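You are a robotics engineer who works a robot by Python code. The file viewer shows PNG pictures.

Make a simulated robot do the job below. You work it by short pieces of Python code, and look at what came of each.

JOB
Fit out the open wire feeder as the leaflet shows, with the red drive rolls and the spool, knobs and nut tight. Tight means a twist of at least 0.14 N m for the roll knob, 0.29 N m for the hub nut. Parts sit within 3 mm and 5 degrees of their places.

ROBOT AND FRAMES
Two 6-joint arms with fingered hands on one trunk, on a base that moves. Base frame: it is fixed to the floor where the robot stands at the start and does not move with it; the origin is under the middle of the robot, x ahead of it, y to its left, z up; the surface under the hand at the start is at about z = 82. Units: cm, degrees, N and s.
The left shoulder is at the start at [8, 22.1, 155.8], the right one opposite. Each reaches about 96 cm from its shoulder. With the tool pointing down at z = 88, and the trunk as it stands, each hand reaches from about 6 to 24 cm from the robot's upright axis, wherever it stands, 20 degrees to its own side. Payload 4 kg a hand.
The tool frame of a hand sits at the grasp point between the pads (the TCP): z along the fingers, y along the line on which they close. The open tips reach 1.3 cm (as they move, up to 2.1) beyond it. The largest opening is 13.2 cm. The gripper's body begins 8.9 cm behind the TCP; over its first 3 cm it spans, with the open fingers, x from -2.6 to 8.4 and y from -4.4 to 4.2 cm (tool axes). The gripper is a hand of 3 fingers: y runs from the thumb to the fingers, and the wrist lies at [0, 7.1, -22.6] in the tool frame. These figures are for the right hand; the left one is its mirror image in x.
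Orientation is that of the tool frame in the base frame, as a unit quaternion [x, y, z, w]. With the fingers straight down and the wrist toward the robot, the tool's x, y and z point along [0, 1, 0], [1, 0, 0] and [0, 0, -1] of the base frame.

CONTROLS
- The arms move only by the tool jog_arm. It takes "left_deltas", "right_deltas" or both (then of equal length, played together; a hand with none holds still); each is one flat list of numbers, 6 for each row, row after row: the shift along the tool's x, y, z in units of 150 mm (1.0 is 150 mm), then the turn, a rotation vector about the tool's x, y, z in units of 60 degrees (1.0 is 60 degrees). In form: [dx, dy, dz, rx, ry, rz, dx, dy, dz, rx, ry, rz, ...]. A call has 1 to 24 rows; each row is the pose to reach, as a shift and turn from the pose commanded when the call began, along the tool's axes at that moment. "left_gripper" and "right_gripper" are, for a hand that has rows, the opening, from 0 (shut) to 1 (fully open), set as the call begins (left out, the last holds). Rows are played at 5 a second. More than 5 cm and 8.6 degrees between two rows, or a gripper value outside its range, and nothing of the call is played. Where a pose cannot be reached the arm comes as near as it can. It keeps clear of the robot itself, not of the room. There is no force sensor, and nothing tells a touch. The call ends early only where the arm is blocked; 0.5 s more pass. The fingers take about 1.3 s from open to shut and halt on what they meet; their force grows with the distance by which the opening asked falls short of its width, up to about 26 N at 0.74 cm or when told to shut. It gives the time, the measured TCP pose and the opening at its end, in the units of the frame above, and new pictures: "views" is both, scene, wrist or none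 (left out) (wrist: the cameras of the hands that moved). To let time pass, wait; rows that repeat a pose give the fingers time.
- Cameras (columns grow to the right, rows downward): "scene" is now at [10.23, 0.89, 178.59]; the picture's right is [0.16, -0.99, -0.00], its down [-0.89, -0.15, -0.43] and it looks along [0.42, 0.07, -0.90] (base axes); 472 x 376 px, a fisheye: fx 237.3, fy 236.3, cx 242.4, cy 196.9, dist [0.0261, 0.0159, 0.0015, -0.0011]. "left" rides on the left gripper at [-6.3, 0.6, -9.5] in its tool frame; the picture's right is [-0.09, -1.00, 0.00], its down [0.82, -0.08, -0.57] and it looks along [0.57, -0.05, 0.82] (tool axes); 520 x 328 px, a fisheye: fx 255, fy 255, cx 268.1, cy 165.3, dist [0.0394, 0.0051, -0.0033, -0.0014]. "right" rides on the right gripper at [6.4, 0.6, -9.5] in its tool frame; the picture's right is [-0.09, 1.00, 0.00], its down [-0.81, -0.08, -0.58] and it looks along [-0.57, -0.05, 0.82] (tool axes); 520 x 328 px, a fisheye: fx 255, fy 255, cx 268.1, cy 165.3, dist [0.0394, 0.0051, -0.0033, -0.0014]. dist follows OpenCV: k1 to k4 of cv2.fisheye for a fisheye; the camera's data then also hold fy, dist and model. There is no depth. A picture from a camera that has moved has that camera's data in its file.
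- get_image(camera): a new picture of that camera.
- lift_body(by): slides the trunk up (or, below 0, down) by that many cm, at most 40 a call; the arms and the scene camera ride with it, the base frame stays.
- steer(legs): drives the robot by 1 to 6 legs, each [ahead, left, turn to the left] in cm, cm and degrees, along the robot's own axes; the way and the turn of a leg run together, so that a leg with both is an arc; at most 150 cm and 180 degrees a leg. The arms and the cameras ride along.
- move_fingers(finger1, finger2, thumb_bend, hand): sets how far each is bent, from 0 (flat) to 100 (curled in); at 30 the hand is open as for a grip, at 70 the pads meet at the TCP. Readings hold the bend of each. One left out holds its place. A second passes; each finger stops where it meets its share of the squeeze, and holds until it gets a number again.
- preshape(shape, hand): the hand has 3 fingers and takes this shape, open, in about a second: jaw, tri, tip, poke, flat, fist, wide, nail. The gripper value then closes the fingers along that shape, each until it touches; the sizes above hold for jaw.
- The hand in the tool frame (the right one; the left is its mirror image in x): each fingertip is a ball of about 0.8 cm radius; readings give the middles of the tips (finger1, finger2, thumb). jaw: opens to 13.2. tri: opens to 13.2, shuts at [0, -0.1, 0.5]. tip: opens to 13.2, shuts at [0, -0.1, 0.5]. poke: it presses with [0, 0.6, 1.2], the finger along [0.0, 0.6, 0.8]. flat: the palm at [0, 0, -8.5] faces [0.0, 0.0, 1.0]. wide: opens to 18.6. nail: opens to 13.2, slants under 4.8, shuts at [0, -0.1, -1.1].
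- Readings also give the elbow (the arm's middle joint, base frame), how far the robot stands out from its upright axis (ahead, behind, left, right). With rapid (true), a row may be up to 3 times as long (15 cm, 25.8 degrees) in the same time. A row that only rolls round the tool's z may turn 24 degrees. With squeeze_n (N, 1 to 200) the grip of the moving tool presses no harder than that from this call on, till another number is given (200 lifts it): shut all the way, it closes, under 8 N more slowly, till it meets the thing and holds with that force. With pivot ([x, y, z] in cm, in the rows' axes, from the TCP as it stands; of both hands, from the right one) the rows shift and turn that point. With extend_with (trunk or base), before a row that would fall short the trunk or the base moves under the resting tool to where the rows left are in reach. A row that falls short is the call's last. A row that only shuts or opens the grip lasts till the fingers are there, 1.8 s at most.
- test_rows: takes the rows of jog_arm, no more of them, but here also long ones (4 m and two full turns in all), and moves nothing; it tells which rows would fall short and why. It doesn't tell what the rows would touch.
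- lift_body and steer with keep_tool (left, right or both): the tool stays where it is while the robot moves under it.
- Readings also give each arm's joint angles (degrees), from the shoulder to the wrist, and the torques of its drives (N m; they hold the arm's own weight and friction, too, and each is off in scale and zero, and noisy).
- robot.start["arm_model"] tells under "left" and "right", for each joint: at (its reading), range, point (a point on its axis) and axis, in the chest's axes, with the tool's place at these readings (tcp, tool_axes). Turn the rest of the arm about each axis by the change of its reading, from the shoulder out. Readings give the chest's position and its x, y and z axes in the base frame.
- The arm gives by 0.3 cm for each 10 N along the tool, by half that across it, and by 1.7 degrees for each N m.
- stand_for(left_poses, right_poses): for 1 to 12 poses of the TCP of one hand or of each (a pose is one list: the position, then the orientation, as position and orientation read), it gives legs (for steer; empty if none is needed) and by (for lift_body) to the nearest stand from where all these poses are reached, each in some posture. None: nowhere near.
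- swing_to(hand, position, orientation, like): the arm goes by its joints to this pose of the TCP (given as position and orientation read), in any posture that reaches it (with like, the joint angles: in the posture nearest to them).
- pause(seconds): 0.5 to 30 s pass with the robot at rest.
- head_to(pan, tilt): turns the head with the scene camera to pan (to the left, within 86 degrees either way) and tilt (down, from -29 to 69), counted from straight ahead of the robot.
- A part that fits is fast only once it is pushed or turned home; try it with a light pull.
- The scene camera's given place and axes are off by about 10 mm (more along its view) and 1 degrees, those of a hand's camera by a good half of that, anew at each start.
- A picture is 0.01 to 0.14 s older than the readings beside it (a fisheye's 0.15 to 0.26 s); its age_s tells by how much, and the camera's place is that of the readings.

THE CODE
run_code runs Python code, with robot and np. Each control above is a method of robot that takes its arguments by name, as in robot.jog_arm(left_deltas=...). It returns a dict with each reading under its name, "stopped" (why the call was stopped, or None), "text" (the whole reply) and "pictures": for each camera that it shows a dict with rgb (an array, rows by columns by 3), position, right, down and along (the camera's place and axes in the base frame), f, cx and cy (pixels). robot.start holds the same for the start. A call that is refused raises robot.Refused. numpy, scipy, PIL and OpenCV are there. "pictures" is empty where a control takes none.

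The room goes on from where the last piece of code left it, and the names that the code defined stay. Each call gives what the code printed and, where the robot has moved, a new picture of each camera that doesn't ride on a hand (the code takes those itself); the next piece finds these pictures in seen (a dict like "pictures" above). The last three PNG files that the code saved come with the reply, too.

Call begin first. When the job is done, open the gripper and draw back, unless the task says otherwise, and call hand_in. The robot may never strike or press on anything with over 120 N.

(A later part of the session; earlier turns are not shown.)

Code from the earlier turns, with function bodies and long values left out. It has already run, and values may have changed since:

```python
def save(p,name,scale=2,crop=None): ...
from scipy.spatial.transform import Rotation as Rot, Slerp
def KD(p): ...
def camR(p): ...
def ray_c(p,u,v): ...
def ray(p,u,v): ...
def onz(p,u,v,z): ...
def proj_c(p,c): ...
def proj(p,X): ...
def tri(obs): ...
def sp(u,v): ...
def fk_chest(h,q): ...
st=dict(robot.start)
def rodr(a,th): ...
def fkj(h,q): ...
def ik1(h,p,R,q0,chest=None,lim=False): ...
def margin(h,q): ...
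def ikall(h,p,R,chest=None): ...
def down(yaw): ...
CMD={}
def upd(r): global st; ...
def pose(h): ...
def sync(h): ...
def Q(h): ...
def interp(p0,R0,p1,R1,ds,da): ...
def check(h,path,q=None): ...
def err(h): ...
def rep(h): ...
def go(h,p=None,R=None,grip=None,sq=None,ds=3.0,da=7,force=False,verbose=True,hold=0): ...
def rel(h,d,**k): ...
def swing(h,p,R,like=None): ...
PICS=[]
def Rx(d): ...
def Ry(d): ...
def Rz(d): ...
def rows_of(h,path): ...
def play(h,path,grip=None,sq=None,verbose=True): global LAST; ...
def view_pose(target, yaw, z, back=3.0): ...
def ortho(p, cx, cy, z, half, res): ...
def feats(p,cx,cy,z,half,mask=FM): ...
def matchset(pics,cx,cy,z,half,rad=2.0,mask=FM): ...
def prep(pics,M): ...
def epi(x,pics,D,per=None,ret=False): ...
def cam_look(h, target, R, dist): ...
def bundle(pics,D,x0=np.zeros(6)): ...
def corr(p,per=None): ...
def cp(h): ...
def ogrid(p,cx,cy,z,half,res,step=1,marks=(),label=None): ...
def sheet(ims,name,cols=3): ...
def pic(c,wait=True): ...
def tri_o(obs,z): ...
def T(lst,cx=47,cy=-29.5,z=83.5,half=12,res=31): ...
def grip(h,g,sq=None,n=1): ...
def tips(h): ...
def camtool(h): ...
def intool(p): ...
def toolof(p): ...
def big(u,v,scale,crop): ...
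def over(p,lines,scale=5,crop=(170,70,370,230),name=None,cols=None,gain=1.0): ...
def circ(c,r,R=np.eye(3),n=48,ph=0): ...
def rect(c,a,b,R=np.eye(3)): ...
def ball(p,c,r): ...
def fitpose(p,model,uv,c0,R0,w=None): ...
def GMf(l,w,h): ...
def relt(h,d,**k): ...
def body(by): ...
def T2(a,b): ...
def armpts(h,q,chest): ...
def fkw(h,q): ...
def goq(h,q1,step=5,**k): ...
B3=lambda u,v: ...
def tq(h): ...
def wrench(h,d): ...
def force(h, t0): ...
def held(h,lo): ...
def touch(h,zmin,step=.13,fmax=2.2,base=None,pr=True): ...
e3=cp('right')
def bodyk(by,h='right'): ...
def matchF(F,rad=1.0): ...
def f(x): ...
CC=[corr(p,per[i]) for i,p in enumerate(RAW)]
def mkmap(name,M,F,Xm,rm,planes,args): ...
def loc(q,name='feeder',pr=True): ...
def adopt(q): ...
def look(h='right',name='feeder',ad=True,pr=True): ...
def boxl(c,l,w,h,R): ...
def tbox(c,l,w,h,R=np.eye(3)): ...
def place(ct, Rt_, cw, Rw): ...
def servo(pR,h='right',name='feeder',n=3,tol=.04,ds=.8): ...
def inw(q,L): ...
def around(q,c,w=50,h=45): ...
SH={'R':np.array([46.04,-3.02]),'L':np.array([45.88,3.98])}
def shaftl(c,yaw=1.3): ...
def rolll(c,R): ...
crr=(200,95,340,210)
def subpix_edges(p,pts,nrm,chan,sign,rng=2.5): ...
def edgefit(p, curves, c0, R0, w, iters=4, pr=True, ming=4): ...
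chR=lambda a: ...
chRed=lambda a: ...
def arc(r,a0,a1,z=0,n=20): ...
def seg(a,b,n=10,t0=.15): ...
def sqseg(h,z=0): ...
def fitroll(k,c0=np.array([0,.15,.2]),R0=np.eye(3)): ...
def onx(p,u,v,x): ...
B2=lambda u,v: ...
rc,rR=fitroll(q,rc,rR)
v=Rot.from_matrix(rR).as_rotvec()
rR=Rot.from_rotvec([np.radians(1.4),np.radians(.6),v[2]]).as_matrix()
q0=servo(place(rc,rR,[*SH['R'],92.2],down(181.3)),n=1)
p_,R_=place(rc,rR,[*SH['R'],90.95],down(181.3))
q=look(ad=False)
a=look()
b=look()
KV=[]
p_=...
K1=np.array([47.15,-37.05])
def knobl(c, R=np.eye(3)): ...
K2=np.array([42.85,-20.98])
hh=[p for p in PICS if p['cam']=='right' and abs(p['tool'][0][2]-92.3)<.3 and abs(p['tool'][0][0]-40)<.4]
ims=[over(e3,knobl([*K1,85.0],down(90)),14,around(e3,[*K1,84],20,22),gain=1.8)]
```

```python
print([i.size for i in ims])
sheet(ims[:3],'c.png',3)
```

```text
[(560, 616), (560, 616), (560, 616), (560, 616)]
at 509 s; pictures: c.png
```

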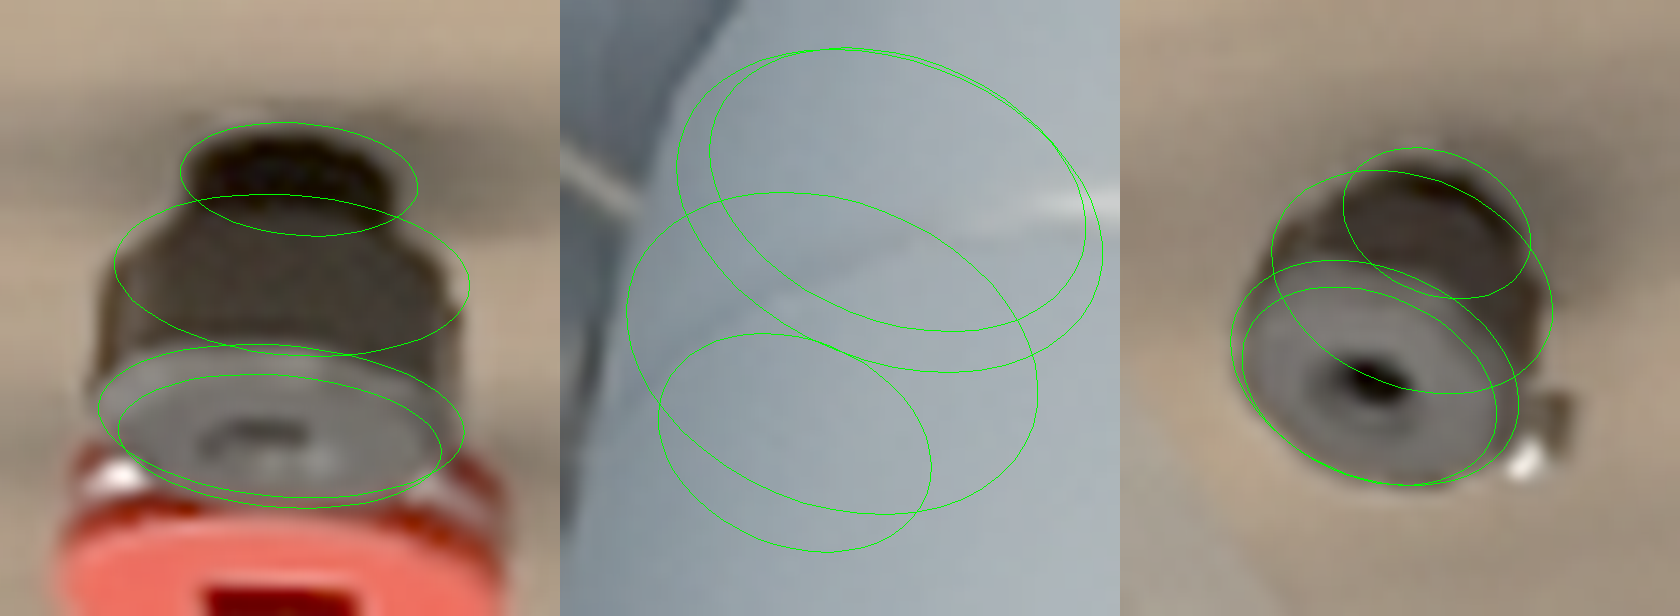

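```python
K1=np.array([47.16,-37.04]); K2=np.array([42.84,-21.03])
grip('right',3.1/13.2)
Rp=down(138)@Rx(-1.5); pp=np.r_[K1,0]-.15*Rp[:,1]; pp[2]=86.6
go('right',pp+[0,0,1],Rp); q=servo((pp,Rp),name='board',n=1)
pp[2]=84.9; q=servo((pp,Rp),name='board',n=2,tol=.08,ds=.6)
grip('right',1.4/13.2,sq=8,n=4); tips('right'); a=look(name='board',ad=False)
rel('right',[0,0,1],ds=.4); b=look(name='board'); tips('right')
crk=(220,105,320,205)
sheet([over(intool(k),knobl([0,.15,-.1]),6,crk,gain=1.8) for k in (q,a,b)],'a.png')
```

```text
r p [ 47.2  -37.28  87.52] yaw 138.1 err [-0.07 -0.14 -0.08] [-0.18  0.13  0.06] w 3.05 q [  12   -4    0   89  -23  -53 -141] t 512.5
loc n 13 / 25 corr [ 0.06  0.02  0.07 -0.05  0.04  0.01] tool [ 47.23 -37.2   86.55] rot [-0.07  0.12 -0.12] cmd [ 47.27 -37.14  86.6 ]
loc n 8 / 20 corr [-0.04 -0.02  0.07  0.   -0.02 -0.02] tool [ 47.27 -37.21  84.91] rot [-0.1   0.18 -0.12] cmd [ 47.27 -37.14  84.9 ]
w 1.62 jaw [65.0, 67.0, 65.0] [[1.22, 1.67, 0.54], [-1.19, 1.33, 0.4], [0.01, -1.64, 0.41]]
loc n 8 / 14 corr [-0.04 -0.02  0.07 -0.   -0.02  0.02] tool [ 47.25 -37.21  84.92] rot [-0.   -0.01  0.04] cmd [ 47.27 -37.21  84.91]
r p [ 47.24 -37.32  85.84] yaw 137.9 err [-0.03 -0.11 -0.07] [ 0.07 -0.1   0.02] w 1.72 q [  12   -3    0   86  -24  -51 -140] t 518.3
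loc n 11 / 23 corr [-0.01 -0.    0.12 -0.02  0.04  0.06] tool [ 47.19 -37.19  85.85] rot [-0.05 -0.07  0.05] cmd [ 47.27 -37.21  85.91]
w 1.72 jaw [65.0, 67.0, 65.0] [[1.23, 1.71, 0.44], [-1.19, 1.33, 0.4], [0.01, -1.64, 0.41]]
at 519 s; pictures: scene, a.png
```

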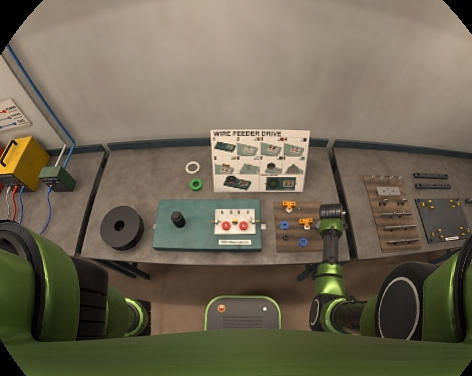

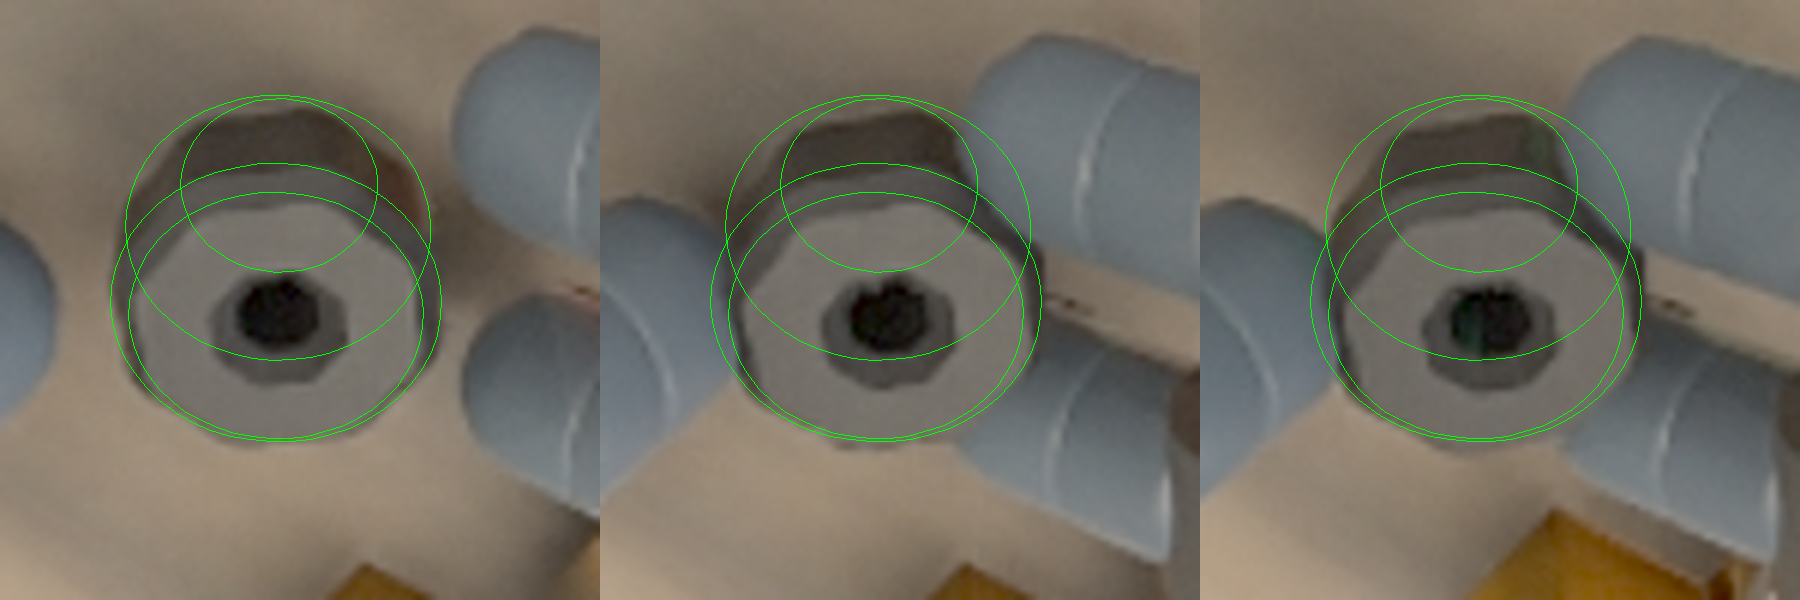

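```python
rel('right',[0,0,4],ds=1); held('right',1.5)
go('right',[44,-20,94.5],down(160),ds=1.6,da=4); held('right',1.5)
go('right',[46,3.9,95],down(200)@Rx(-1.2),ds=1.6,da=4); held('right',1.5)
q=look(); tips('right')
chG=lambda a:a.mean(-1)
def octa(ap,z,ph,idx=range(8),t0=.25):
    r=ap/np.cos(np.pi/8); V=[[r*np.cos(np.radians(ph-22.5+45*k)),r*np.sin(np.radians(ph-22.5+45*k)),z] for k in range(9)]
    return [seg(V[k],V[k+1],6,t0) for k in idx]
def octl(c,R,ap,z,ph=0): return circ(np.array(c)+R@[0,0,z],ap/np.cos(np.pi/8),R,8,ph-22.5)
def knob8(c,R): return [octl(c,R,1.03,0),octl(c,R,1.17,.15),octl(c,R,1.17,1.15),circ(c,.52,R),circ(np.array(c)+R@[0,0,.22],.3,R)]
kc=np.array([-.08,.24,-.1]); kR=Rx(1.2)@Rz(-3)
sheet([over(intool(k),knob8(kc,kR),9,crk,gain=1.8) for k in (b,q)],'a.png')
```

```text
r p [ 47.35 -36.99  89.84] yaw 137.9 err [ 0.16  0.2  -0.01] [ 0.12 -0.03 -0.03] w 1.74 q [  11   -4    0   93  -22  -57 -143] t 520.2
r p [ 43.83 -20.    94.45] yaw 160.3 err [-0.17  0.   -0.05] [-0.23  0.12  0.3 ] w 1.74 q [ -16  -12    0  108  -24  -64 -140] t 523.1
r p [45.9   3.96 94.98] yaw 200.2 err [-0.1   0.06 -0.02] [ 0.02 -0.29  0.2 ] w 1.74 q [ -41    5    0   91  -15  -60 -156] t 526.7
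loc n 125 / 141 corr [ 0.02 -0.06  0.13 -0.01  0.05  0.03] tool [45.92  3.97 94.92] rot [-0.01 -0.14  0.31] cmd [46.   3.9 95. ]
w 1.74 jaw [65.0, 67.0, 65.0] [[1.23, 1.71, 0.44], [-1.19, 1.33, 0.4], [0.01, -1.64, 0.41]]
at 527 s; pictures: scene, a.png
```

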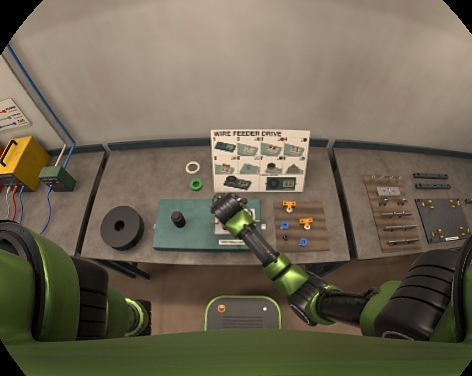

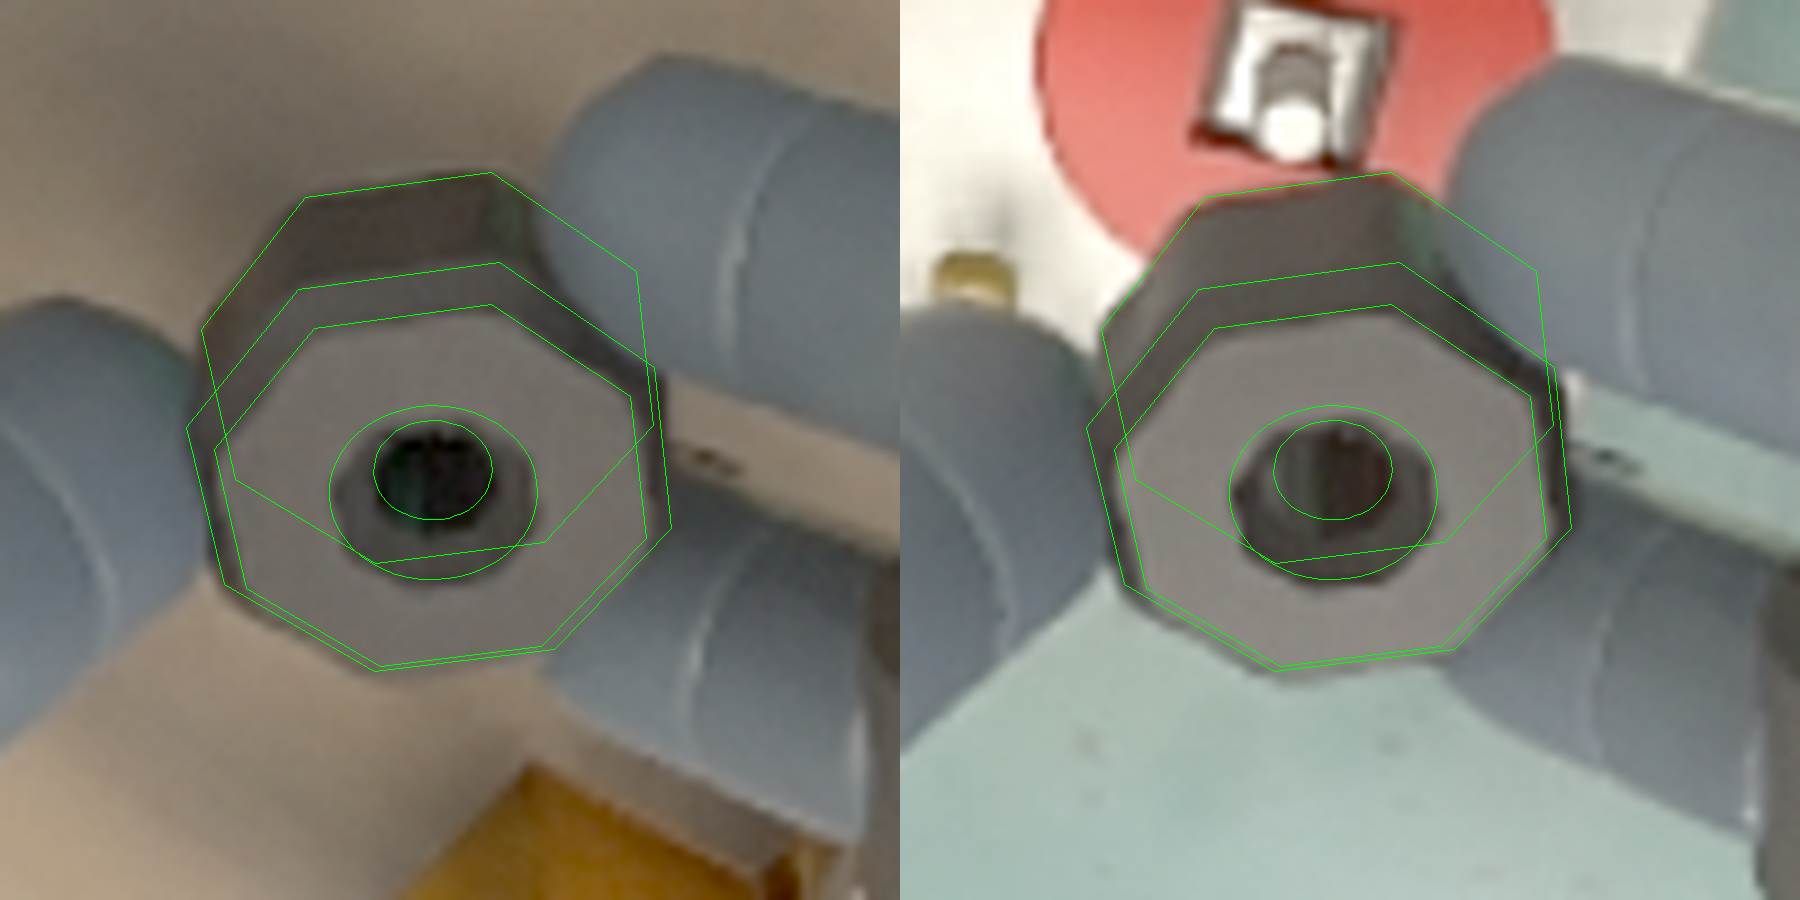

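```python
KC=[(L,chG,1) for L in octa(1.17,1.15,0,(0,7))+octa(1.17,.15,0,(4,5))]+[(arc(.52,70,290,0,24),chG,1)]
def fitknob(k,c0,R0,w=[.3,.3,.05,1.,1.,10]): return edgefit(intool(k),KC,c0,R0,w,ming=1.5)
kc,kR=fitknob(q,np.array([-.125,.25,-.1]),Rx(1.2)@Rz(-3))
def kpose(c,ztop,yaw,kc,tilt=1.2):
    R=down(yaw)@Rx(-tilt); return np.array([*c,ztop])-R@kc,R
STUD={'L':np.array([45.87,3.99]),'R':np.array([46.03,-3.01])}
q=servo(kpose(STUD['L'],93.0,200,kc),n=3,tol=.06,ds=.7)
print(touch('right',CMD['right'][0][2]-1.05,step=.1,fmax=3.2)); q=look(ad=False); fitknob(q,kc,kR); print('knob top',q['t']+q['Rt']@kc)
over(q,inw(q,knob8(kc,kR))+rolll([*SH['L'],89.87],Rz(1.3)),8,(210,85,330,205),'a.png',gain=1.5)
```

```text
edgefit c [-0.04, 0.241, -0.236] rot [ 2.93 -0.31 -1.24] n 47 med 0.34
loc n 108 / 130 corr [-0.02 -0.04  0.02 -0.    0.07 -0.03] tool [46.08  3.96 92.86] rot [-0.04 -0.11 -0.2 ] cmd [46.11  4.03 92.76]
loc n 122 / 146 corr [ 0.08  0.05  0.02 -0.04  0.03 -0.02] tool [46.07  3.95 92.66] rot [-0.06 -0.06  0.3 ] cmd [46.11  4.03 92.76]
loc n 125 / 141 corr [-0.03 -0.01  0.08  0.05  0.03  0.08] tool [46.08  4.05 92.8 ] rot [-0.12  0.06 -0.22] cmd [46.11  4.03 92.76]
[46.08  4.05 92.7 ] [45.96  4.09 92.65] [-1.67 -0.08  2.46] 1.84
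[46.08  4.05 92.6 ] [46.15  4.11 92.69] [-0.62 -0.09  0.66] 1.84
[46.08  4.05 92.5 ] [46.14  4.02 92.45] [-0.73 -0.18 -0.17] 1.84
[46.08  4.05 92.4 ] [46.15  4.03 92.43] [-1.94 -0.86  3.02] 1.84
[46.08  4.05 92.3 ] [46.13  4.1  92.22] [ 0.34 -0.41 -2.56] 1.77
[46.08  4.05 92.2 ] [46.08  4.13 92.14] [-3.94 -2.62  2.92] 1.67
[46.08  4.05 92.1 ] [46.17  4.06 92.06] [-0.83 -2.41  1.64] 1.75
[46.08  4.05 92.  ] [46.16  4.06 92.04] [-3.54 -3.48  6.84] 1.79
True
loc n 109 / 122 corr [-0.09 -0.03  0.1   0.07  0.08  0.04] tool [46.17  3.98 92.08] rot [-0.   -0.05  0.03] cmd [46.08  4.05 92.  ]
edgefit c [-0.036, 0.273, -0.321] rot [ 3.59 -0.12 -3.37] n 46 med 0.23
knob top [45.94  3.94 92.32]
at 536 s; pictures: scene, a.png
```

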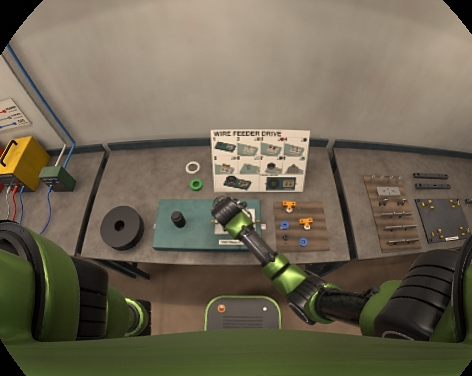

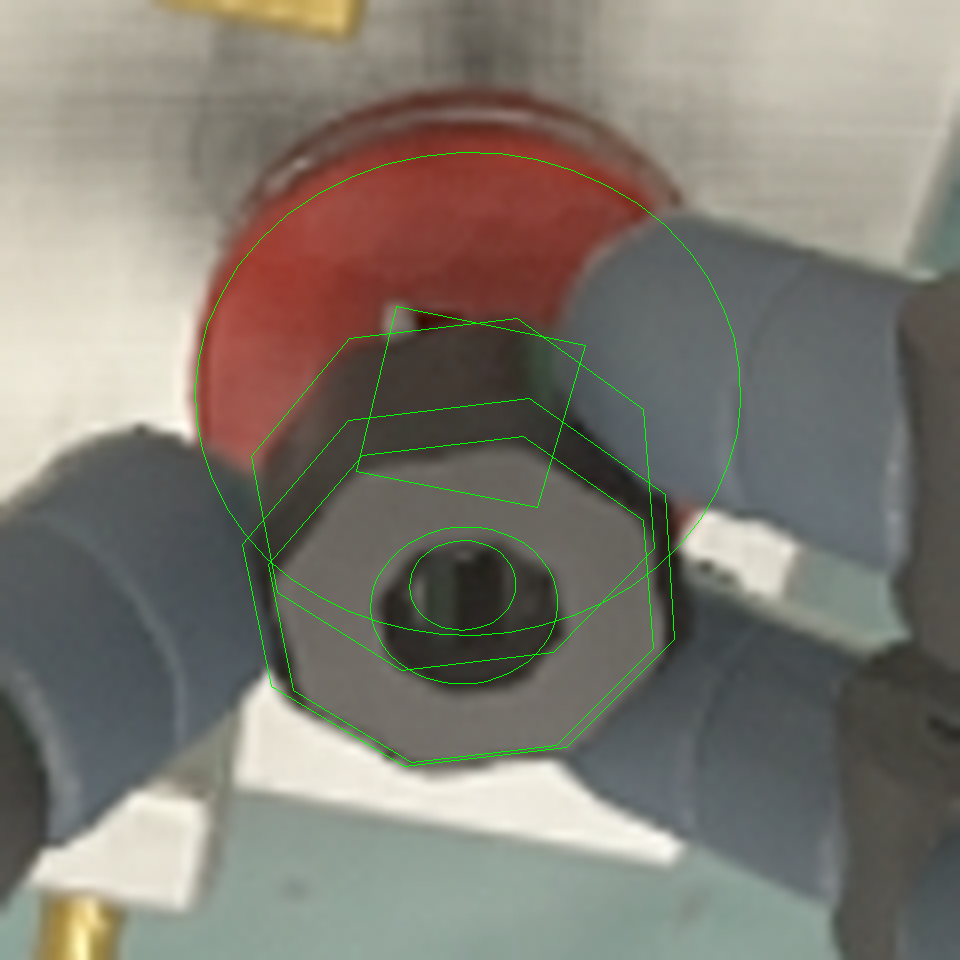

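```python
LOG=[]
def yawof(R): return np.degrees(np.arctan2(R[1,1],R[0,1]))%360
def W6(h,d):
    _,_,J,_=fkj(h,Q(h)); A=np.c_[J[:3].T/100,J[3:].T/20]
    w=np.array([.3,.35,.25,.08,.06,.04]); pri=np.diag([1/8,1/8,1/8,1/.06,1/.06,1/1.])
    return -np.linalg.lstsq(np.vstack([A/w[:,None],pri]),np.r_[d/w,np.zeros(6)],rcond=None)[0]
def turn(h,c,deg,dz=0,step=6,tag='',grip_=None,sq=None):
    p0,R0=CMD[h]; n=max(1,int(np.ceil(abs(deg)/step))); c=np.array([c[0],c[1],p0[2]]); path=[]
    for i in range(1,n+1):
        Rr=Rz(deg*i/n); path.append((c+Rr@(p0-c)+[0,0,dz*i/n],Rr@R0))
    mn,mj,_=check(h,path)
    if mn<1.5: raise Exception('margin %.1f'%mn)
    play(h,path,grip_,sq,verbose=False)
    LOG.append(dict(tag=tag,h=h,q=Q(h),tq=tq(h),cmd=CMD[h],pose=pose(h),deg=deg,w=st[h+'_gripper_width']))
grip('right',1.0/13.2,sq=14,n=2); tips('right')
# shift commanded pose to where the stud holds the hand
rel('right',[.07,-.05,.03],verbose=False)
ims=[]
for k in range(4):
    turn('right',STUD['L'],-20,dz=-.012,tag='L1')
    q=look(ad=False,pr=False); c2,R2=fitknob(q,kc,kR)
    print('yaw %.0f'%yawof(CMD['right'][1]),'tq',tq('right'),'tool-cmd',q['t']-CMD['right'][0],'top',q['t']+q['Rt']@c2,'w',st['right_gripper_width'])
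    ims.append(over(q,inw(q,knob8(kc,kR)),4.5,(215,95,325,205),gain=1.5))
sheet(ims,'a.png',4)
```

```text
w 1.74 jaw [65.0, 67.0, 65.0] [[1.14, 1.59, 0.49], [-1.21, 1.3, 0.51], [-0.05, -1.6, 0.24]]
edgefit c [-0.056, 0.296, -0.316] rot [ 3.51 -0.01 -6.23] n 48 med 0.33
yaw 180 tq [-0.8   8.86  5.95 -0.04  1.19  0.35] tool-cmd [ 0.05 -0.02  0.04] top [45.9   3.94 92.39] w 1.78
edgefit c [-0.087, 0.26, -0.302] rot [ 3.11 -0.13 -4.9 ] n 47 med 0.33
yaw 160 tq [-0.21  8.17  5.16 -0.24  0.21  0.03] tool-cmd [-0.   -0.03  0.04] top [45.89  3.96 92.36] w 1.8
edgefit c [-0.101, 0.232, -0.283] rot [ 3.   -0.27 -6.71] n 47 med 0.26
yaw 140 tq [-0.39  8.47  5.48 -0.39  0.2   0.04] tool-cmd [-0.02 -0.01  0.05] top [45.89  3.97 92.34] w 1.81
edgefit c [-0.132, 0.228, -0.254] rot [ 2.31 -0.29 -5.15] n 47 med 0.26
yaw 120 tq [ 0.51  8.52  5.81 -0.59  0.12  0.14] tool-cmd [-0.03  0.01  0.06] top [45.91  3.99 92.31] w 1.78
at 544 s; pictures: scene, a.png
```

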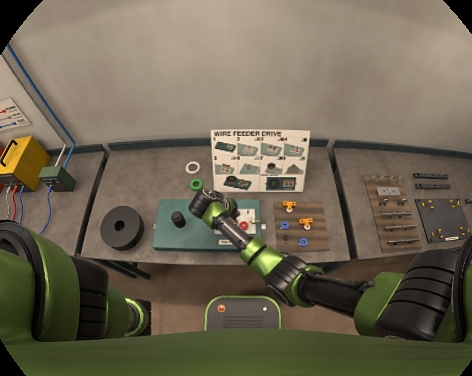

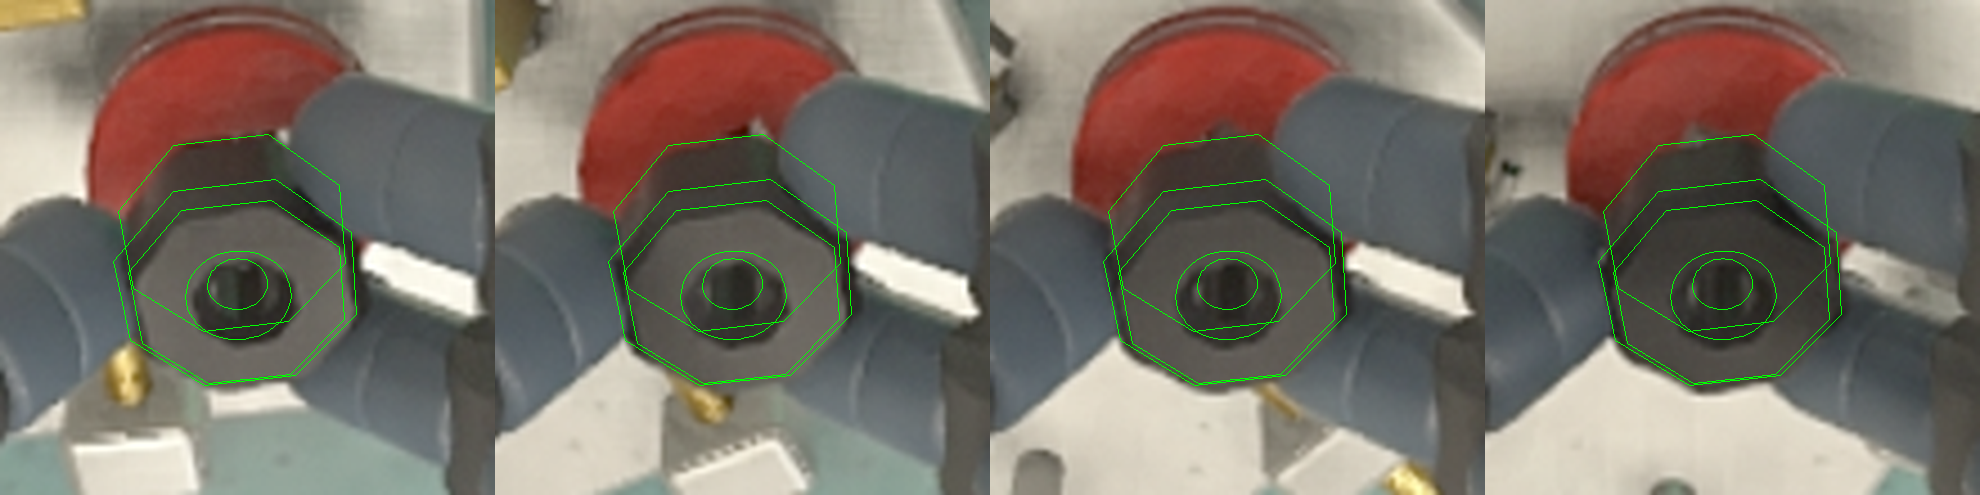

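```python
def kinfo(c,kR0=None):
    q=look(ad=False,pr=False); c2,R2=edgefit(intool(q),KC,kc,kR if kR0 is None else kR0,[.3,.3,.05,1.,1.,10],ming=1.5,pr=False)
    top=q['t']+q['Rt']@c2
    print('yaw %.0f'%yawof(CMD['right'][1]),'tq',tq('right'),'tool',q['t'],'-cmd',q['t']-CMD['right'][0],'top',top,'inhand',c2,'rot',np.degrees(Rot.from_matrix(R2).as_rotvec()),'w',st['right_gripper_width'])
    return q
turn('right',STUD['L'],-22,dz=-.015,tag='L1'); q=kinfo(STUD['L']); print(Q('right'))
t0_=tq('right')
for k in range(2):
    rel('right',[0,0,.15],verbose=False); q=kinfo(STUD['L']); print(force('right',t0_))
rel('right',[0,0,-.28],verbose=False); q=kinfo(STUD['L'])
```

```text
yaw 98 tq [-0.94 10.2   5.15  0.05  0.    0.1 ] tool [45.8   3.74 92.04] -cmd [-0.02  0.03  0.06] top [45.93  3.98 92.27] inhand [-0.16  0.22 -0.23] rot [ 2.23 -0.36 -6.16] w 1.7
[ -44.2   22.3    0.    63.2  -32.  -108.1  -57.9]
yaw 98 tq [-0.81 10.94  6.19  0.11 -0.26 -0.06] tool [45.8   3.75 92.06] -cmd [-0.03  0.04 -0.06] top [45.89  3.98 92.32] inhand [-0.12  0.22 -0.26] rot [ 2.48 -0.2  -5.59] w 1.7
[ 1.12 -0.06 -3.21]
yaw 98 tq [-1.72 11.37  5.72  0.05 -0.39 -0.01] tool [45.79  3.75 92.09] -cmd [-0.03  0.04 -0.18] top [45.89  3.97 92.33] inhand [-0.13  0.21 -0.23] rot [ 2.59 -0.21 -4.65] w 1.69
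[ 1.47  0.06 -3.55]
yaw 98 tq [-0.75 10.23  5.21  0.33 -0.1   0.02] tool [45.8   3.76 92.05] -cmd [-0.03  0.05  0.06] top [45.9   3.98 92.3 ] inhand [-0.14  0.21 -0.25] rot [ 2.35 -0.39 -6.38] w 1.69
at 549 s; pictures: scene
```

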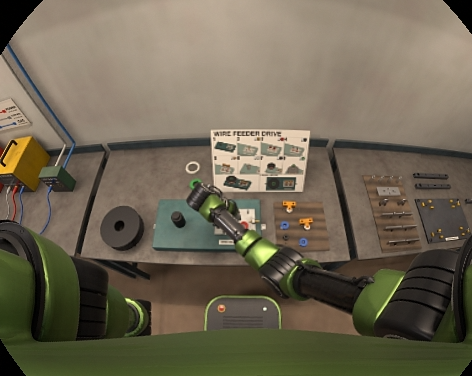

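```python
KC0=np.array([-.03,.2,-.05])
def regrip(c,ztop,yaw,sq=14,g=1.0,opn=2.75):
    h='right'
    grip(h,opn/13.2,n=2)
    rel(h,[0,0,1.3],ds=.7,verbose=False)
    y0=yawof(CMD[h][1]); turn(h,c,yaw-y0,step=16,tag='ret')
    p_,R_=kpose(c,ztop+.9,yaw,KC0); go(h,p_,R_,verbose=False); q=look(pr=False)
    p_,R_=kpose(c,ztop,yaw,KC0); go(h,p_,R_,ds=.5,verbose=False); q=look(pr=False)
    c2,R2=edgefit(intool(q),KC,q['Rt'].T@(np.array([*c,ztop])-q['t']),Rx(1.2),[.05,.05,.2,1.,1.,10],ming=1.5,pr=False)
    print('open: tool',q['t'],'top',q['t']+q['Rt']@c2,'inhand',c2,'rot',np.degrees(Rot.from_matrix(R2).as_rotvec()),'tq',tq(h))
    if np.linalg.norm(q['t']-p_)>.1: go(h,p_,R_,verbose=False); look(pr=False)
    grip(h,g/13.2,sq=sq,n=3)
    return q
def turn_roll(h,c,deg,**k): return turn(h,c,deg,**k)
def turn(h,c,deg,dz=0,step=6,tag='',grip_=None,sq=None):
    step=min(step,8)
    p0,R0=CMD[h]; n=max(1,int(np.ceil(abs(deg)/step))); c=np.array([c[0],c[1],p0[2]]); path=[]
    for i in range(1,n+1):
        Rr=Rz(deg*i/n); path.append((c+Rr@(p0-c)+[0,0,dz*i/n],Rr@R0))
    mn,mj,_=check(h,path)
    if mn<1.5: raise Exception('margin %.1f'%mn)
    play(h,path,grip_,sq,verbose=False)
    LOG.append(dict(tag=tag,h=h,q=Q(h),tq=tq(h),cmd=CMD[h],pose=pose(h),deg=deg,w=st[h+'_gripper_width']))
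qo=regrip(STUD['L'],92.28,194); kc=KC0.copy(); kR=Rx(1.2); ims=[over(intool(qo),knob8(kc,kR),4.5,(215,95,325,205),gain=1.5)]
q=kinfo(STUD['L'])
for k in range(3):
    turn('right',STUD['L'],-30,dz=-.02,tag='L2'); q=kinfo(STUD['L']); ims.append(over(intool(q),knob8(kc,kR),4.5,(215,95,325,205),gain=1.5))
sheet(ims,'a.png',4)
```

```text
open: tool [46.03  3.99 92.3 ] top [45.92  3.88 92.45] inhand [ 0.08  0.14 -0.15] rot [ 2.09  0.31 -1.15] tq [ 0.13  6.84  6.35 -0.36  0.33 -0.12]
yaw 194 tq [ 0.23  7.73  6.65 -0.45  0.23  0.01] tool [46.03  4.01 92.27] -cmd [-0.    0.01 -0.03] top [45.91  3.89 92.43] inhand [ 0.08  0.15 -0.16] rot [ 1.93  0.23 -1.27] w 2.0
yaw 164 tq [-0.56  8.47  6.85 -0.35  0.23 -0.06] tool [46.06  3.94 92.26] -cmd [ 0.05  0.03 -0.02] top [45.87  3.93 92.39] inhand [ 0.06  0.18 -0.12] rot [1.8  0.32 0.78] w 1.96
yaw 134 tq [-0.92  9.79  6.07 -0.34 -0.09 -0.04] tool [46.01  3.87 92.26] -cmd [0.06 0.02 0.01] top [45.84  3.92 92.43] inhand [ 0.09  0.16 -0.17] rot [2.22 0.54 0.05] w 1.91
yaw 104 tq [-2.57 10.13  5.47  0.38 -0.37 -0.02] tool [45.92  3.86 92.25] -cmd [0.04 0.04 0.01] top [45.87  3.97 92.35] inhand [ 0.02  0.12 -0.1 ] rot [ 1.39  0.46 -0.29] w 1.91
at 565 s; pictures: scene, a.png
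```

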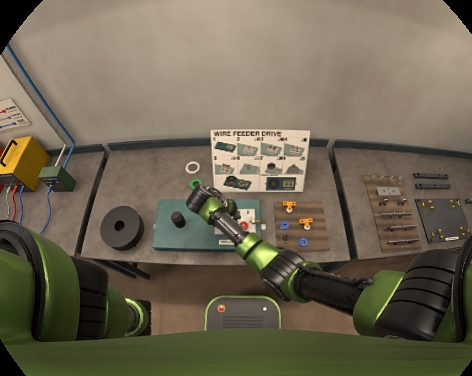

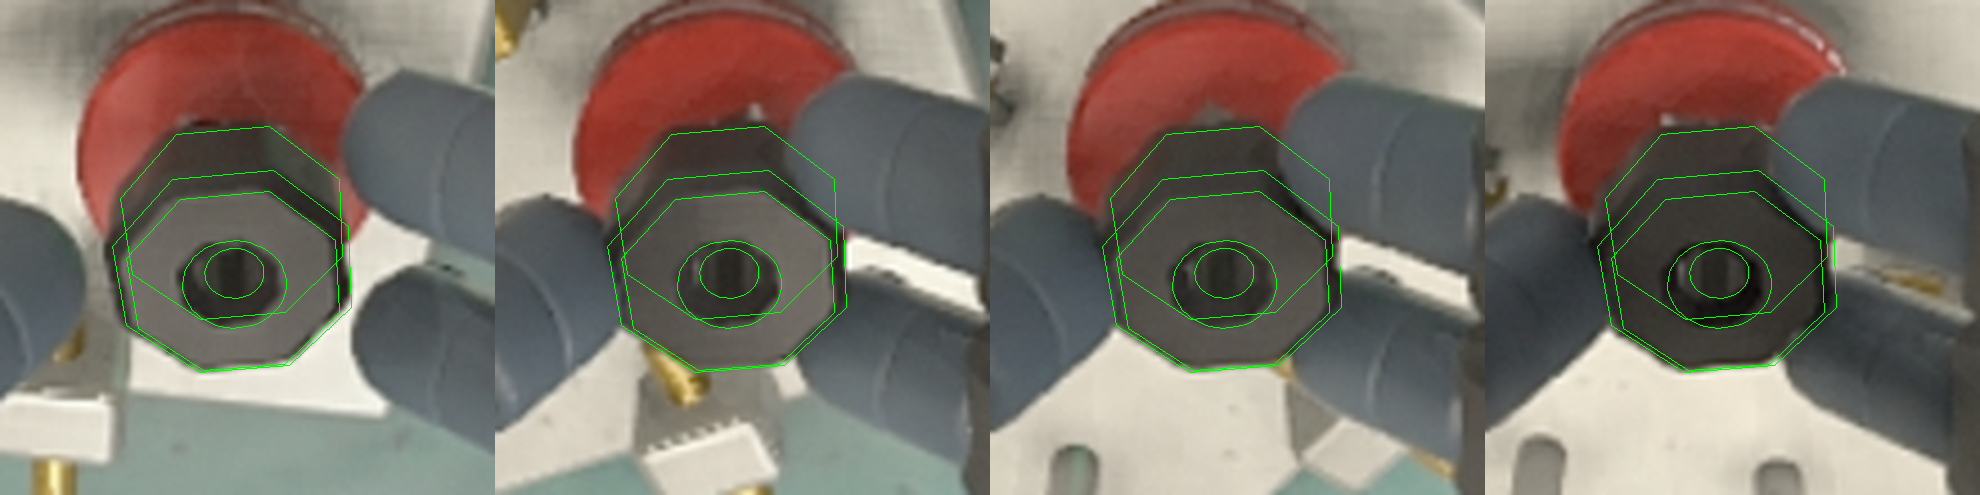

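```python
def zaxis(q,c2,c):
    top=q['t']+q['Rt']@c2; o=q['position']; d=top-o; s_=((np.array(c)-o[:2])@d[:2])/(d[:2]@d[:2]); return (o+d*s_)[2]
def kinfo(c,rot0=0):
    q=look(ad=False,pr=False); c2,R2=edgefit(intool(q),KC,KC0,Rx(1.2)@Rz(rot0),[.3,.3,.05,1.,1.,15],ming=1.5,pr=False)
    q['rot']=np.degrees(Rot.from_matrix(R2).as_rotvec())[2]; q['z']=zaxis(q,c2,c); q['c2']=c2; q['R2']=R2
    print('yaw %.0f'%yawof(CMD['right'][1]),'tq',tq('right'),'-cmd',q['t']-CMD['right'][0],'rz %.1f'%np.degrees(Rot.from_matrix(q['Rt']@CMD['right'][1].T).as_rotvec())[2],'ztop %.2f'%q['z'],'inhand',c2,'rot %.1f'%q['rot'],'w',st['right_gripper_width'])
    return q
def stroke(c,z,yaw,tag,n=3,deg=30,dz=-.02,sq=14,g=1.0):
    qo=regrip(c,z,yaw,sq=sq,g=g); out=[kinfo(c)]
    for k in range(n):
        turn('right',c,-deg,dz=dz,tag=tag); out.append(kinfo(c,out[-1]['rot']))
        if abs(out[-1]['rot']-out[0]['rot'])>5: print('SLIP'); return out,True
    return out,False
z=92.24
for s_ in range(3):
    out,sl=stroke(STUD['L'],z,194,'L%d'%(s_+3)); z=np.mean([o['z'] for o in out])-.04
    if sl: break
sheet([over(intool(q),knob8(KC0,Rx(1.2)),4.5,(215,95,325,205),gain=1.5) for q in out],'a.png',4)
```

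```text
open: tool [46.1   4.06 92.17] top [45.91  3.87 92.44] inhand [ 0.13  0.23 -0.26] rot [ 1.88  0.43 -0.99] tq [-0.62  7.6   7.02 -0.3   0.28  0.08]
yaw 194 tq [-0.11  7.18  7.09 -0.36  0.38 -0.08] -cmd [ 0.01 -0.01 -0.03] rz -0.1 ztop 92.26 inhand [ 0.02  0.23 -0.15] rot -0.9 w 1.89
yaw 164 tq [-0.9   7.22  5.81  0.06 -0.22  0.07] -cmd [-0.01  0.01  0.  ] rz 0.2 ztop 92.28 inhand [ 0.04  0.2  -0.16] rot -2.9 w 1.84
yaw 134 tq [-0.19  9.5   6.24 -0.33 -0.21  0.08] -cmd [0.01 0.02 0.01] rz 0.1 ztop 92.30 inhand [ 0.06  0.2  -0.18] rot -4.2 w 1.87
yaw 104 tq [-1.87  9.9   5.72  0.51 -0.37 -0.03] -cmd [0.01 0.05 0.03] rz -0.2 ztop 92.32 inhand [-0.02  0.17 -0.09] rot -2.9 w 1.86
open: tool [45.94  4.02 92.24] top [45.9   3.89 92.39] inhand [ 0.12  0.07 -0.15] rot [ 2.17  0.41 -3.29] tq [ 0.07  6.96  5.82 -0.29  0.29  0.02]
yaw 194 tq [-0.51  7.17  5.89 -0.4   0.28  0.04] -cmd [ 0.    0.01 -0.03] rz 0.1 ztop 92.23 inhand [ 0.04  0.23 -0.17] rot -3.2 w 1.86
yaw 164 tq [-0.43  8.11  6.09 -0.48  0.2   0.09] -cmd [ 0.04  0.02 -0.04] rz 0.2 ztop 92.26 inhand [ 0.02  0.23 -0.15] rot -2.1 w 1.87
yaw 134 tq [-1.96  8.29  5.66  0.09 -0.6  -0.19] -cmd [ 0.    0.04 -0.02] rz 0.1 ztop 92.27 inhand [ 0.    0.19 -0.15] rot -1.5 w 1.86
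yaw 104 tq [-1.24 10.44  5.49  0.17 -0.44  0.02] -cmd [ 0.03  0.05 -0.01] rz 0.0 ztop 92.30 inhand [-0.06  0.18 -0.08] rot -0.0 w 1.86
open: tool [46.08  4.02 92.22] top [45.91  3.89 92.36] inhand [ 0.08  0.2  -0.14] rot [ 2.3   0.13 -0.65] tq [-0.03  6.85  5.89 -0.26  0.39 -0.03]
yaw 194 tq [-0.21  6.78  5.87 -0.14  0.08  0.02] -cmd [ 0.03 -0.01 -0.02] rz -0.0 ztop 92.19 inhand [ 0.09  0.23 -0.17] rot -1.7 w 1.75
yaw 164 tq [-0.74  7.66  6.14  0.14  0.01 -0.05] -cmd [ 0.03  0.01 -0.04] rz 0.0 ztop 92.23 inhand [ 0.03  0.2  -0.13] rot -4.1 w 1.74
yaw 134 tq [-2.    7.98  6.19  0.28 -0.82 -0.2 ] -cmd [ 0.01  0.   -0.  ] rz -0.0 ztop 92.24 inhand [ 0.02  0.18 -0.11] rot -5.8 w 1.72
yaw 104 tq [-1.77  9.76  6.22  0.62 -0.8  -0.19] -cmd [0.01 0.01 0.02] rz -0.2 ztop 92.25 inhand [ 0.02  0.18 -0.12] rot -5.4 w 1.72
at 612 s; pictures: scene, a.png
```

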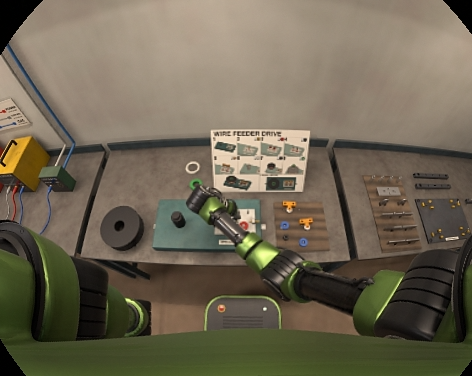

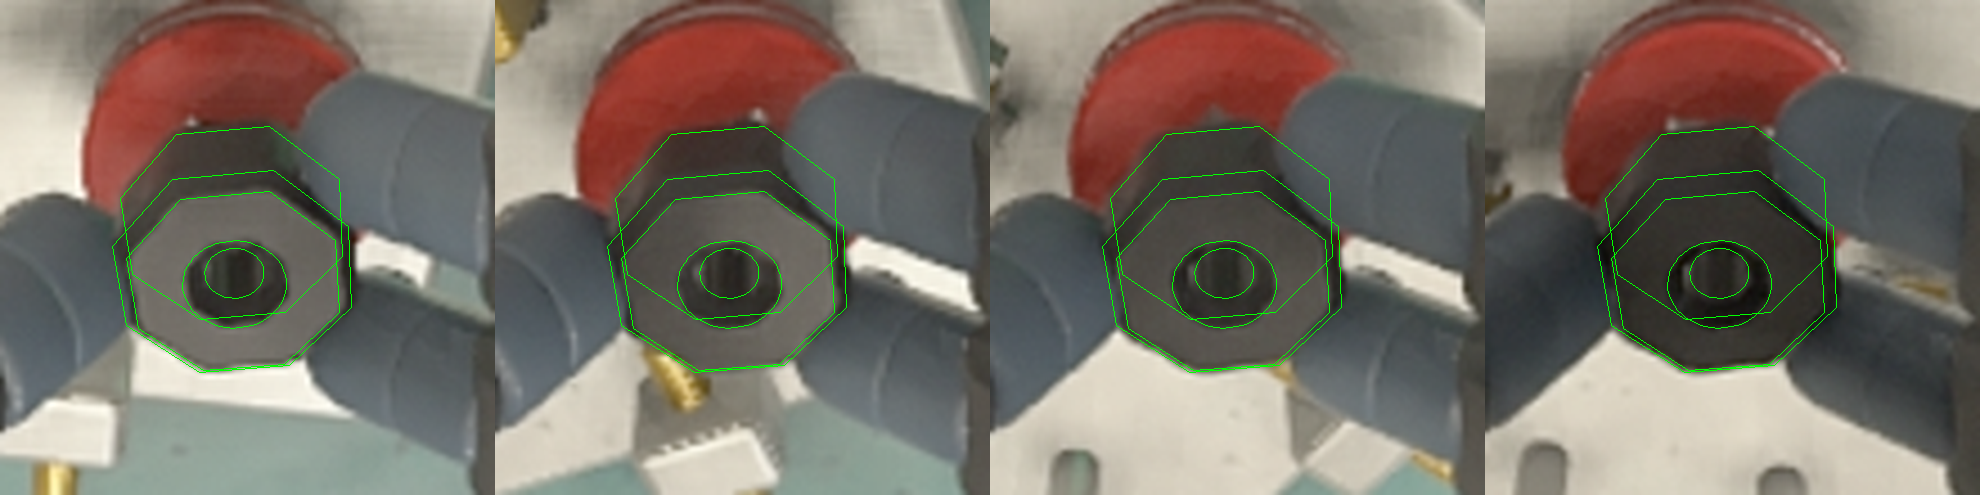

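```python
STUD['L']=np.array([45.90,3.97])
z=92.18
for s_ in range(6):
    out,sl=stroke(STUD['L'],z,195,'L%d'%(s_+6),dz=-.01); z=np.mean([o['z'] for o in out])-.03
    if sl: break
sheet([over(intool(q),knob8(KC0,Rx(1.2)),4.5,(215,95,325,205),gain=1.5) for q in out],'a.png',4)
```

```text
open: tool [46.08  4.03 92.08] top [45.92  3.86 92.39] inhand [ 0.12  0.21 -0.3 ] rot [ 1.74 -0.04 -4.19] tq [-0.34  6.29  6.32 -0.42  0.4  -0.05]
yaw 195 tq [ 0.15  7.29  6.68 -0.56  0.44 -0.06] -cmd [ 0.    0.01 -0.04] rz 0.0 ztop 92.23 inhand [ 0.    0.21 -0.16] rot -5.3 w 1.83
yaw 165 tq [ 1.05  8.43  6.56 -1.18 -0.47 -0.28] -cmd [ 0.03 -0.02 -0.  ] rz 0.5 ztop 92.24 inhand [-0.07  0.23 -0.07] rot -2.8 w 1.82
yaw 135 tq [-1.18 10.57  6.69 -0.53 -0.02  0.01] -cmd [ 0.01 -0.01  0.  ] rz 0.1 ztop 92.21 inhand [-0.01  0.21 -0.12] rot -4.2 w 1.82
yaw 105 tq [-1.16 10.22  5.33 -0.17 -1.14 -0.1 ] -cmd [-0.02 -0.01  0.01] rz 0.3 ztop 92.21 inhand [-0.05  0.2  -0.08] rot -1.1 w 1.83
open: tool [46.15  3.93 92.15] top [45.92  3.87 92.34] inhand [-0.    0.24 -0.19] rot [ 2.04  0.23 -2.72] tq [-0.4   6.76  6.29 -0.25  0.33  0.03]
yaw 195 tq [-0.37  7.65  6.78 -0.21  0.4   0.01] -cmd [ 0.02 -0.   -0.05] rz -0.0 ztop 92.20 inhand [-0.06  0.25 -0.18] rot -2.1 w 1.74
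yaw 165 tq [ 0.06  9.84  6.86 -0.57  0.25  0.06] -cmd [ 0.02 -0.02 -0.03] rz -0.3 ztop 92.17 inhand [-0.04  0.26 -0.17] rot -2.7 w 1.75
yaw 135 tq [-1.02  9.26  6.06 -0.36  0.01  0.1 ] -cmd [-0.02  0.   -0.06] rz -0.1 ztop 92.18 inhand [-0.13  0.22 -0.09] rot -3.5 w 1.81
yaw 105 tq [-1.72 10.35  5.48  0.25 -0.71 -0.15] -cmd [-0.04  0.02 -0.05] rz -0.7 ztop 92.18 inhand [-0.17  0.21 -0.06] rot -3.0 w 1.82
open: tool [45.98  3.99 92.13] top [45.92  3.87 92.33] inhand [ 0.1  0.1 -0.2] rot [ 2.09  0.52 -4.94] tq [-0.34  7.5   6.76 -0.23  0.3  -0.06]
yaw 195 tq [-0.22  7.21  7.03 -0.25  0.18 -0.06] -cmd [ 0.01  0.   -0.04] rz 0.0 ztop 92.15 inhand [ 0.05  0.21 -0.17] rot -4.7 w 1.91
yaw 165 tq [-0.6  10.03  7.11 -0.39  0.77  0.28] -cmd [ 0.06  0.02 -0.04] rz -0.2 ztop 92.17 inhand [ 0.07  0.24 -0.15] rot -2.2 w 1.88
yaw 135 tq [-0.23  8.96  5.28 -0.17  0.25  0.21] -cmd [ 0.04  0.01 -0.06] rz 0.1 ztop 92.15 inhand [ 0.06  0.21 -0.17] rot -3.5 w 1.84
yaw 105 tq [-1.45 10.13  5.25  0.42 -0.17  0.01] -cmd [ 0.01  0.02 -0.07] rz 0.0 ztop 92.16 inhand [-0.01  0.18 -0.1 ] rot -1.7 w 1.88
open: tool [46.15  3.93 92.02] top [45.93  3.85 92.33] inhand [ 0.03  0.24 -0.3 ] rot [ 1.93  0.31 -2.15] tq [ 0.79  7.07  5.82 -0.31  0.21  0.1 ]
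yaw 195 tq [-0.21  7.75  7.25 -0.32  0.65  0.05] -cmd [-0.01 -0.   -0.07] rz -0.0 ztop 92.15 inhand [-0.11  0.23 -0.16] rot 1.0 w 1.9
yaw 165 tq [-0.79 10.5   7.56 -0.23  0.74  0.24] -cmd [-0.02  0.03 -0.03] rz 0.3 ztop 92.16 inhand [-0.1   0.21 -0.13] rot -2.7 w 1.9
yaw 135 tq [-1.29 10.88  6.78  0.15  0.43  0.23] -cmd [-0.03  0.07 -0.05] rz 0.2 ztop 92.15 inhand [-0.13  0.16 -0.11] rot -5.2 w 1.85
SLIP
at 671 s; pictures: scene, a.png
```

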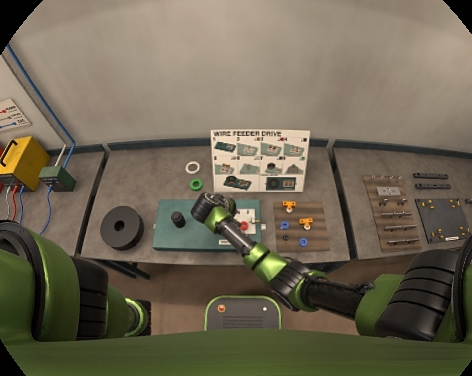

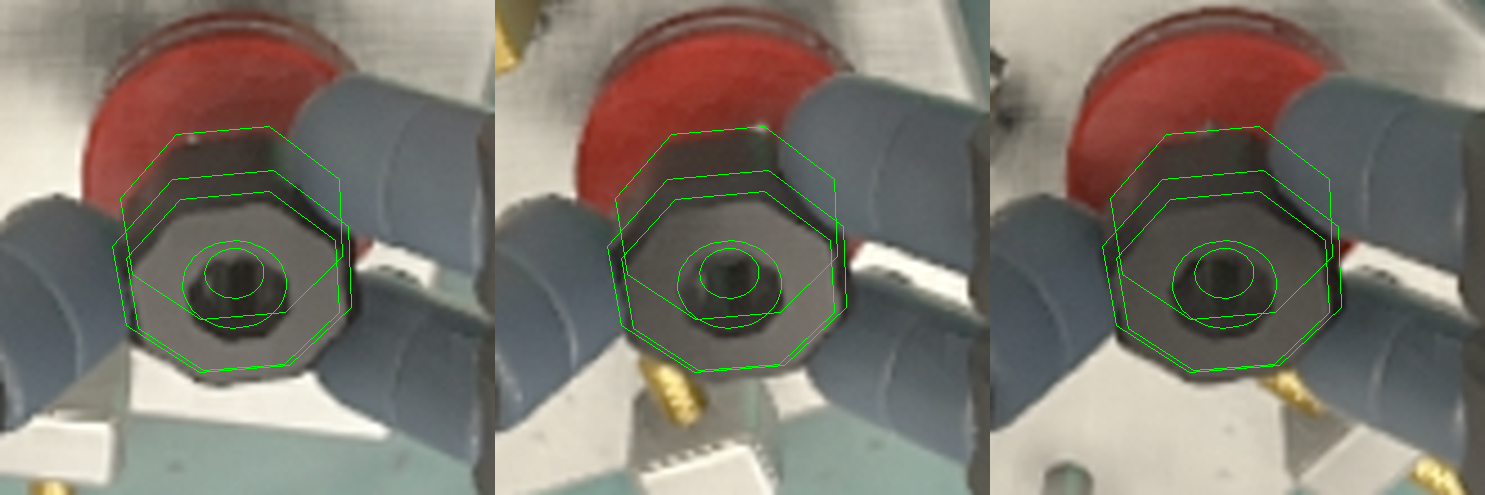

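```python
def avgtq(h,n=6):
    T=[]
    for i in range(n): upd(robot.pause(seconds=.5)); T.append(tq(h))
    return np.array(T)
T_=avgtq('right'); print(T_,T_.std(0))
chGam=lambda a:255*(a.mean(-1).clip(0,255)/255)**.5
KC=[(L,chGam,1) for L in octa(1.17,1.15,0,(0,7))+octa(1.17,.15,0,(4,5))]+[(arc(.52,70,290,0,24),chGam,1)]+[(L,chGam,-1) for L in octa(1.03,0,0,(6,7,0,1,2),.2)]
for q in out: edgefit(intool(q),KC,KC0,Rx(1.2),[.3,.3,.05,1.,1.,15],ming=1.5)
sheet([over(intool(q),[],7,(225,120,315,205),gain=2) for q in out],'a.png',4)
```

```text
[[-1.14 10.38  6.86  0.11  0.38  0.22]
 [-0.58 10.27  6.91  0.12  0.5   0.31]
 [-0.99 10.46  6.23  0.11  0.6   0.23]
 [-1.49 10.3   6.32  0.17  0.43  0.18]
 [-0.98 10.48  6.65  0.1   0.45  0.37]
 [-0.93 10.81  6.64  0.12  0.61  0.19]] [0.27 0.18 0.25 0.02 0.09 0.07]
edgefit c [-0.078, 0.231, -0.205] rot [ 2.44  0.07 -2.71] n 78 med 0.27
edgefit c [-0.075, 0.213, -0.155] rot [ 2.11 -0.46 -3.36] n 78 med 0.21
edgefit c [-0.08, 0.167, -0.163] rot [ 1.52 -0.58 -5.1 ] n 77 med 0.19
at 674 s; pictures: scene, a.png
```

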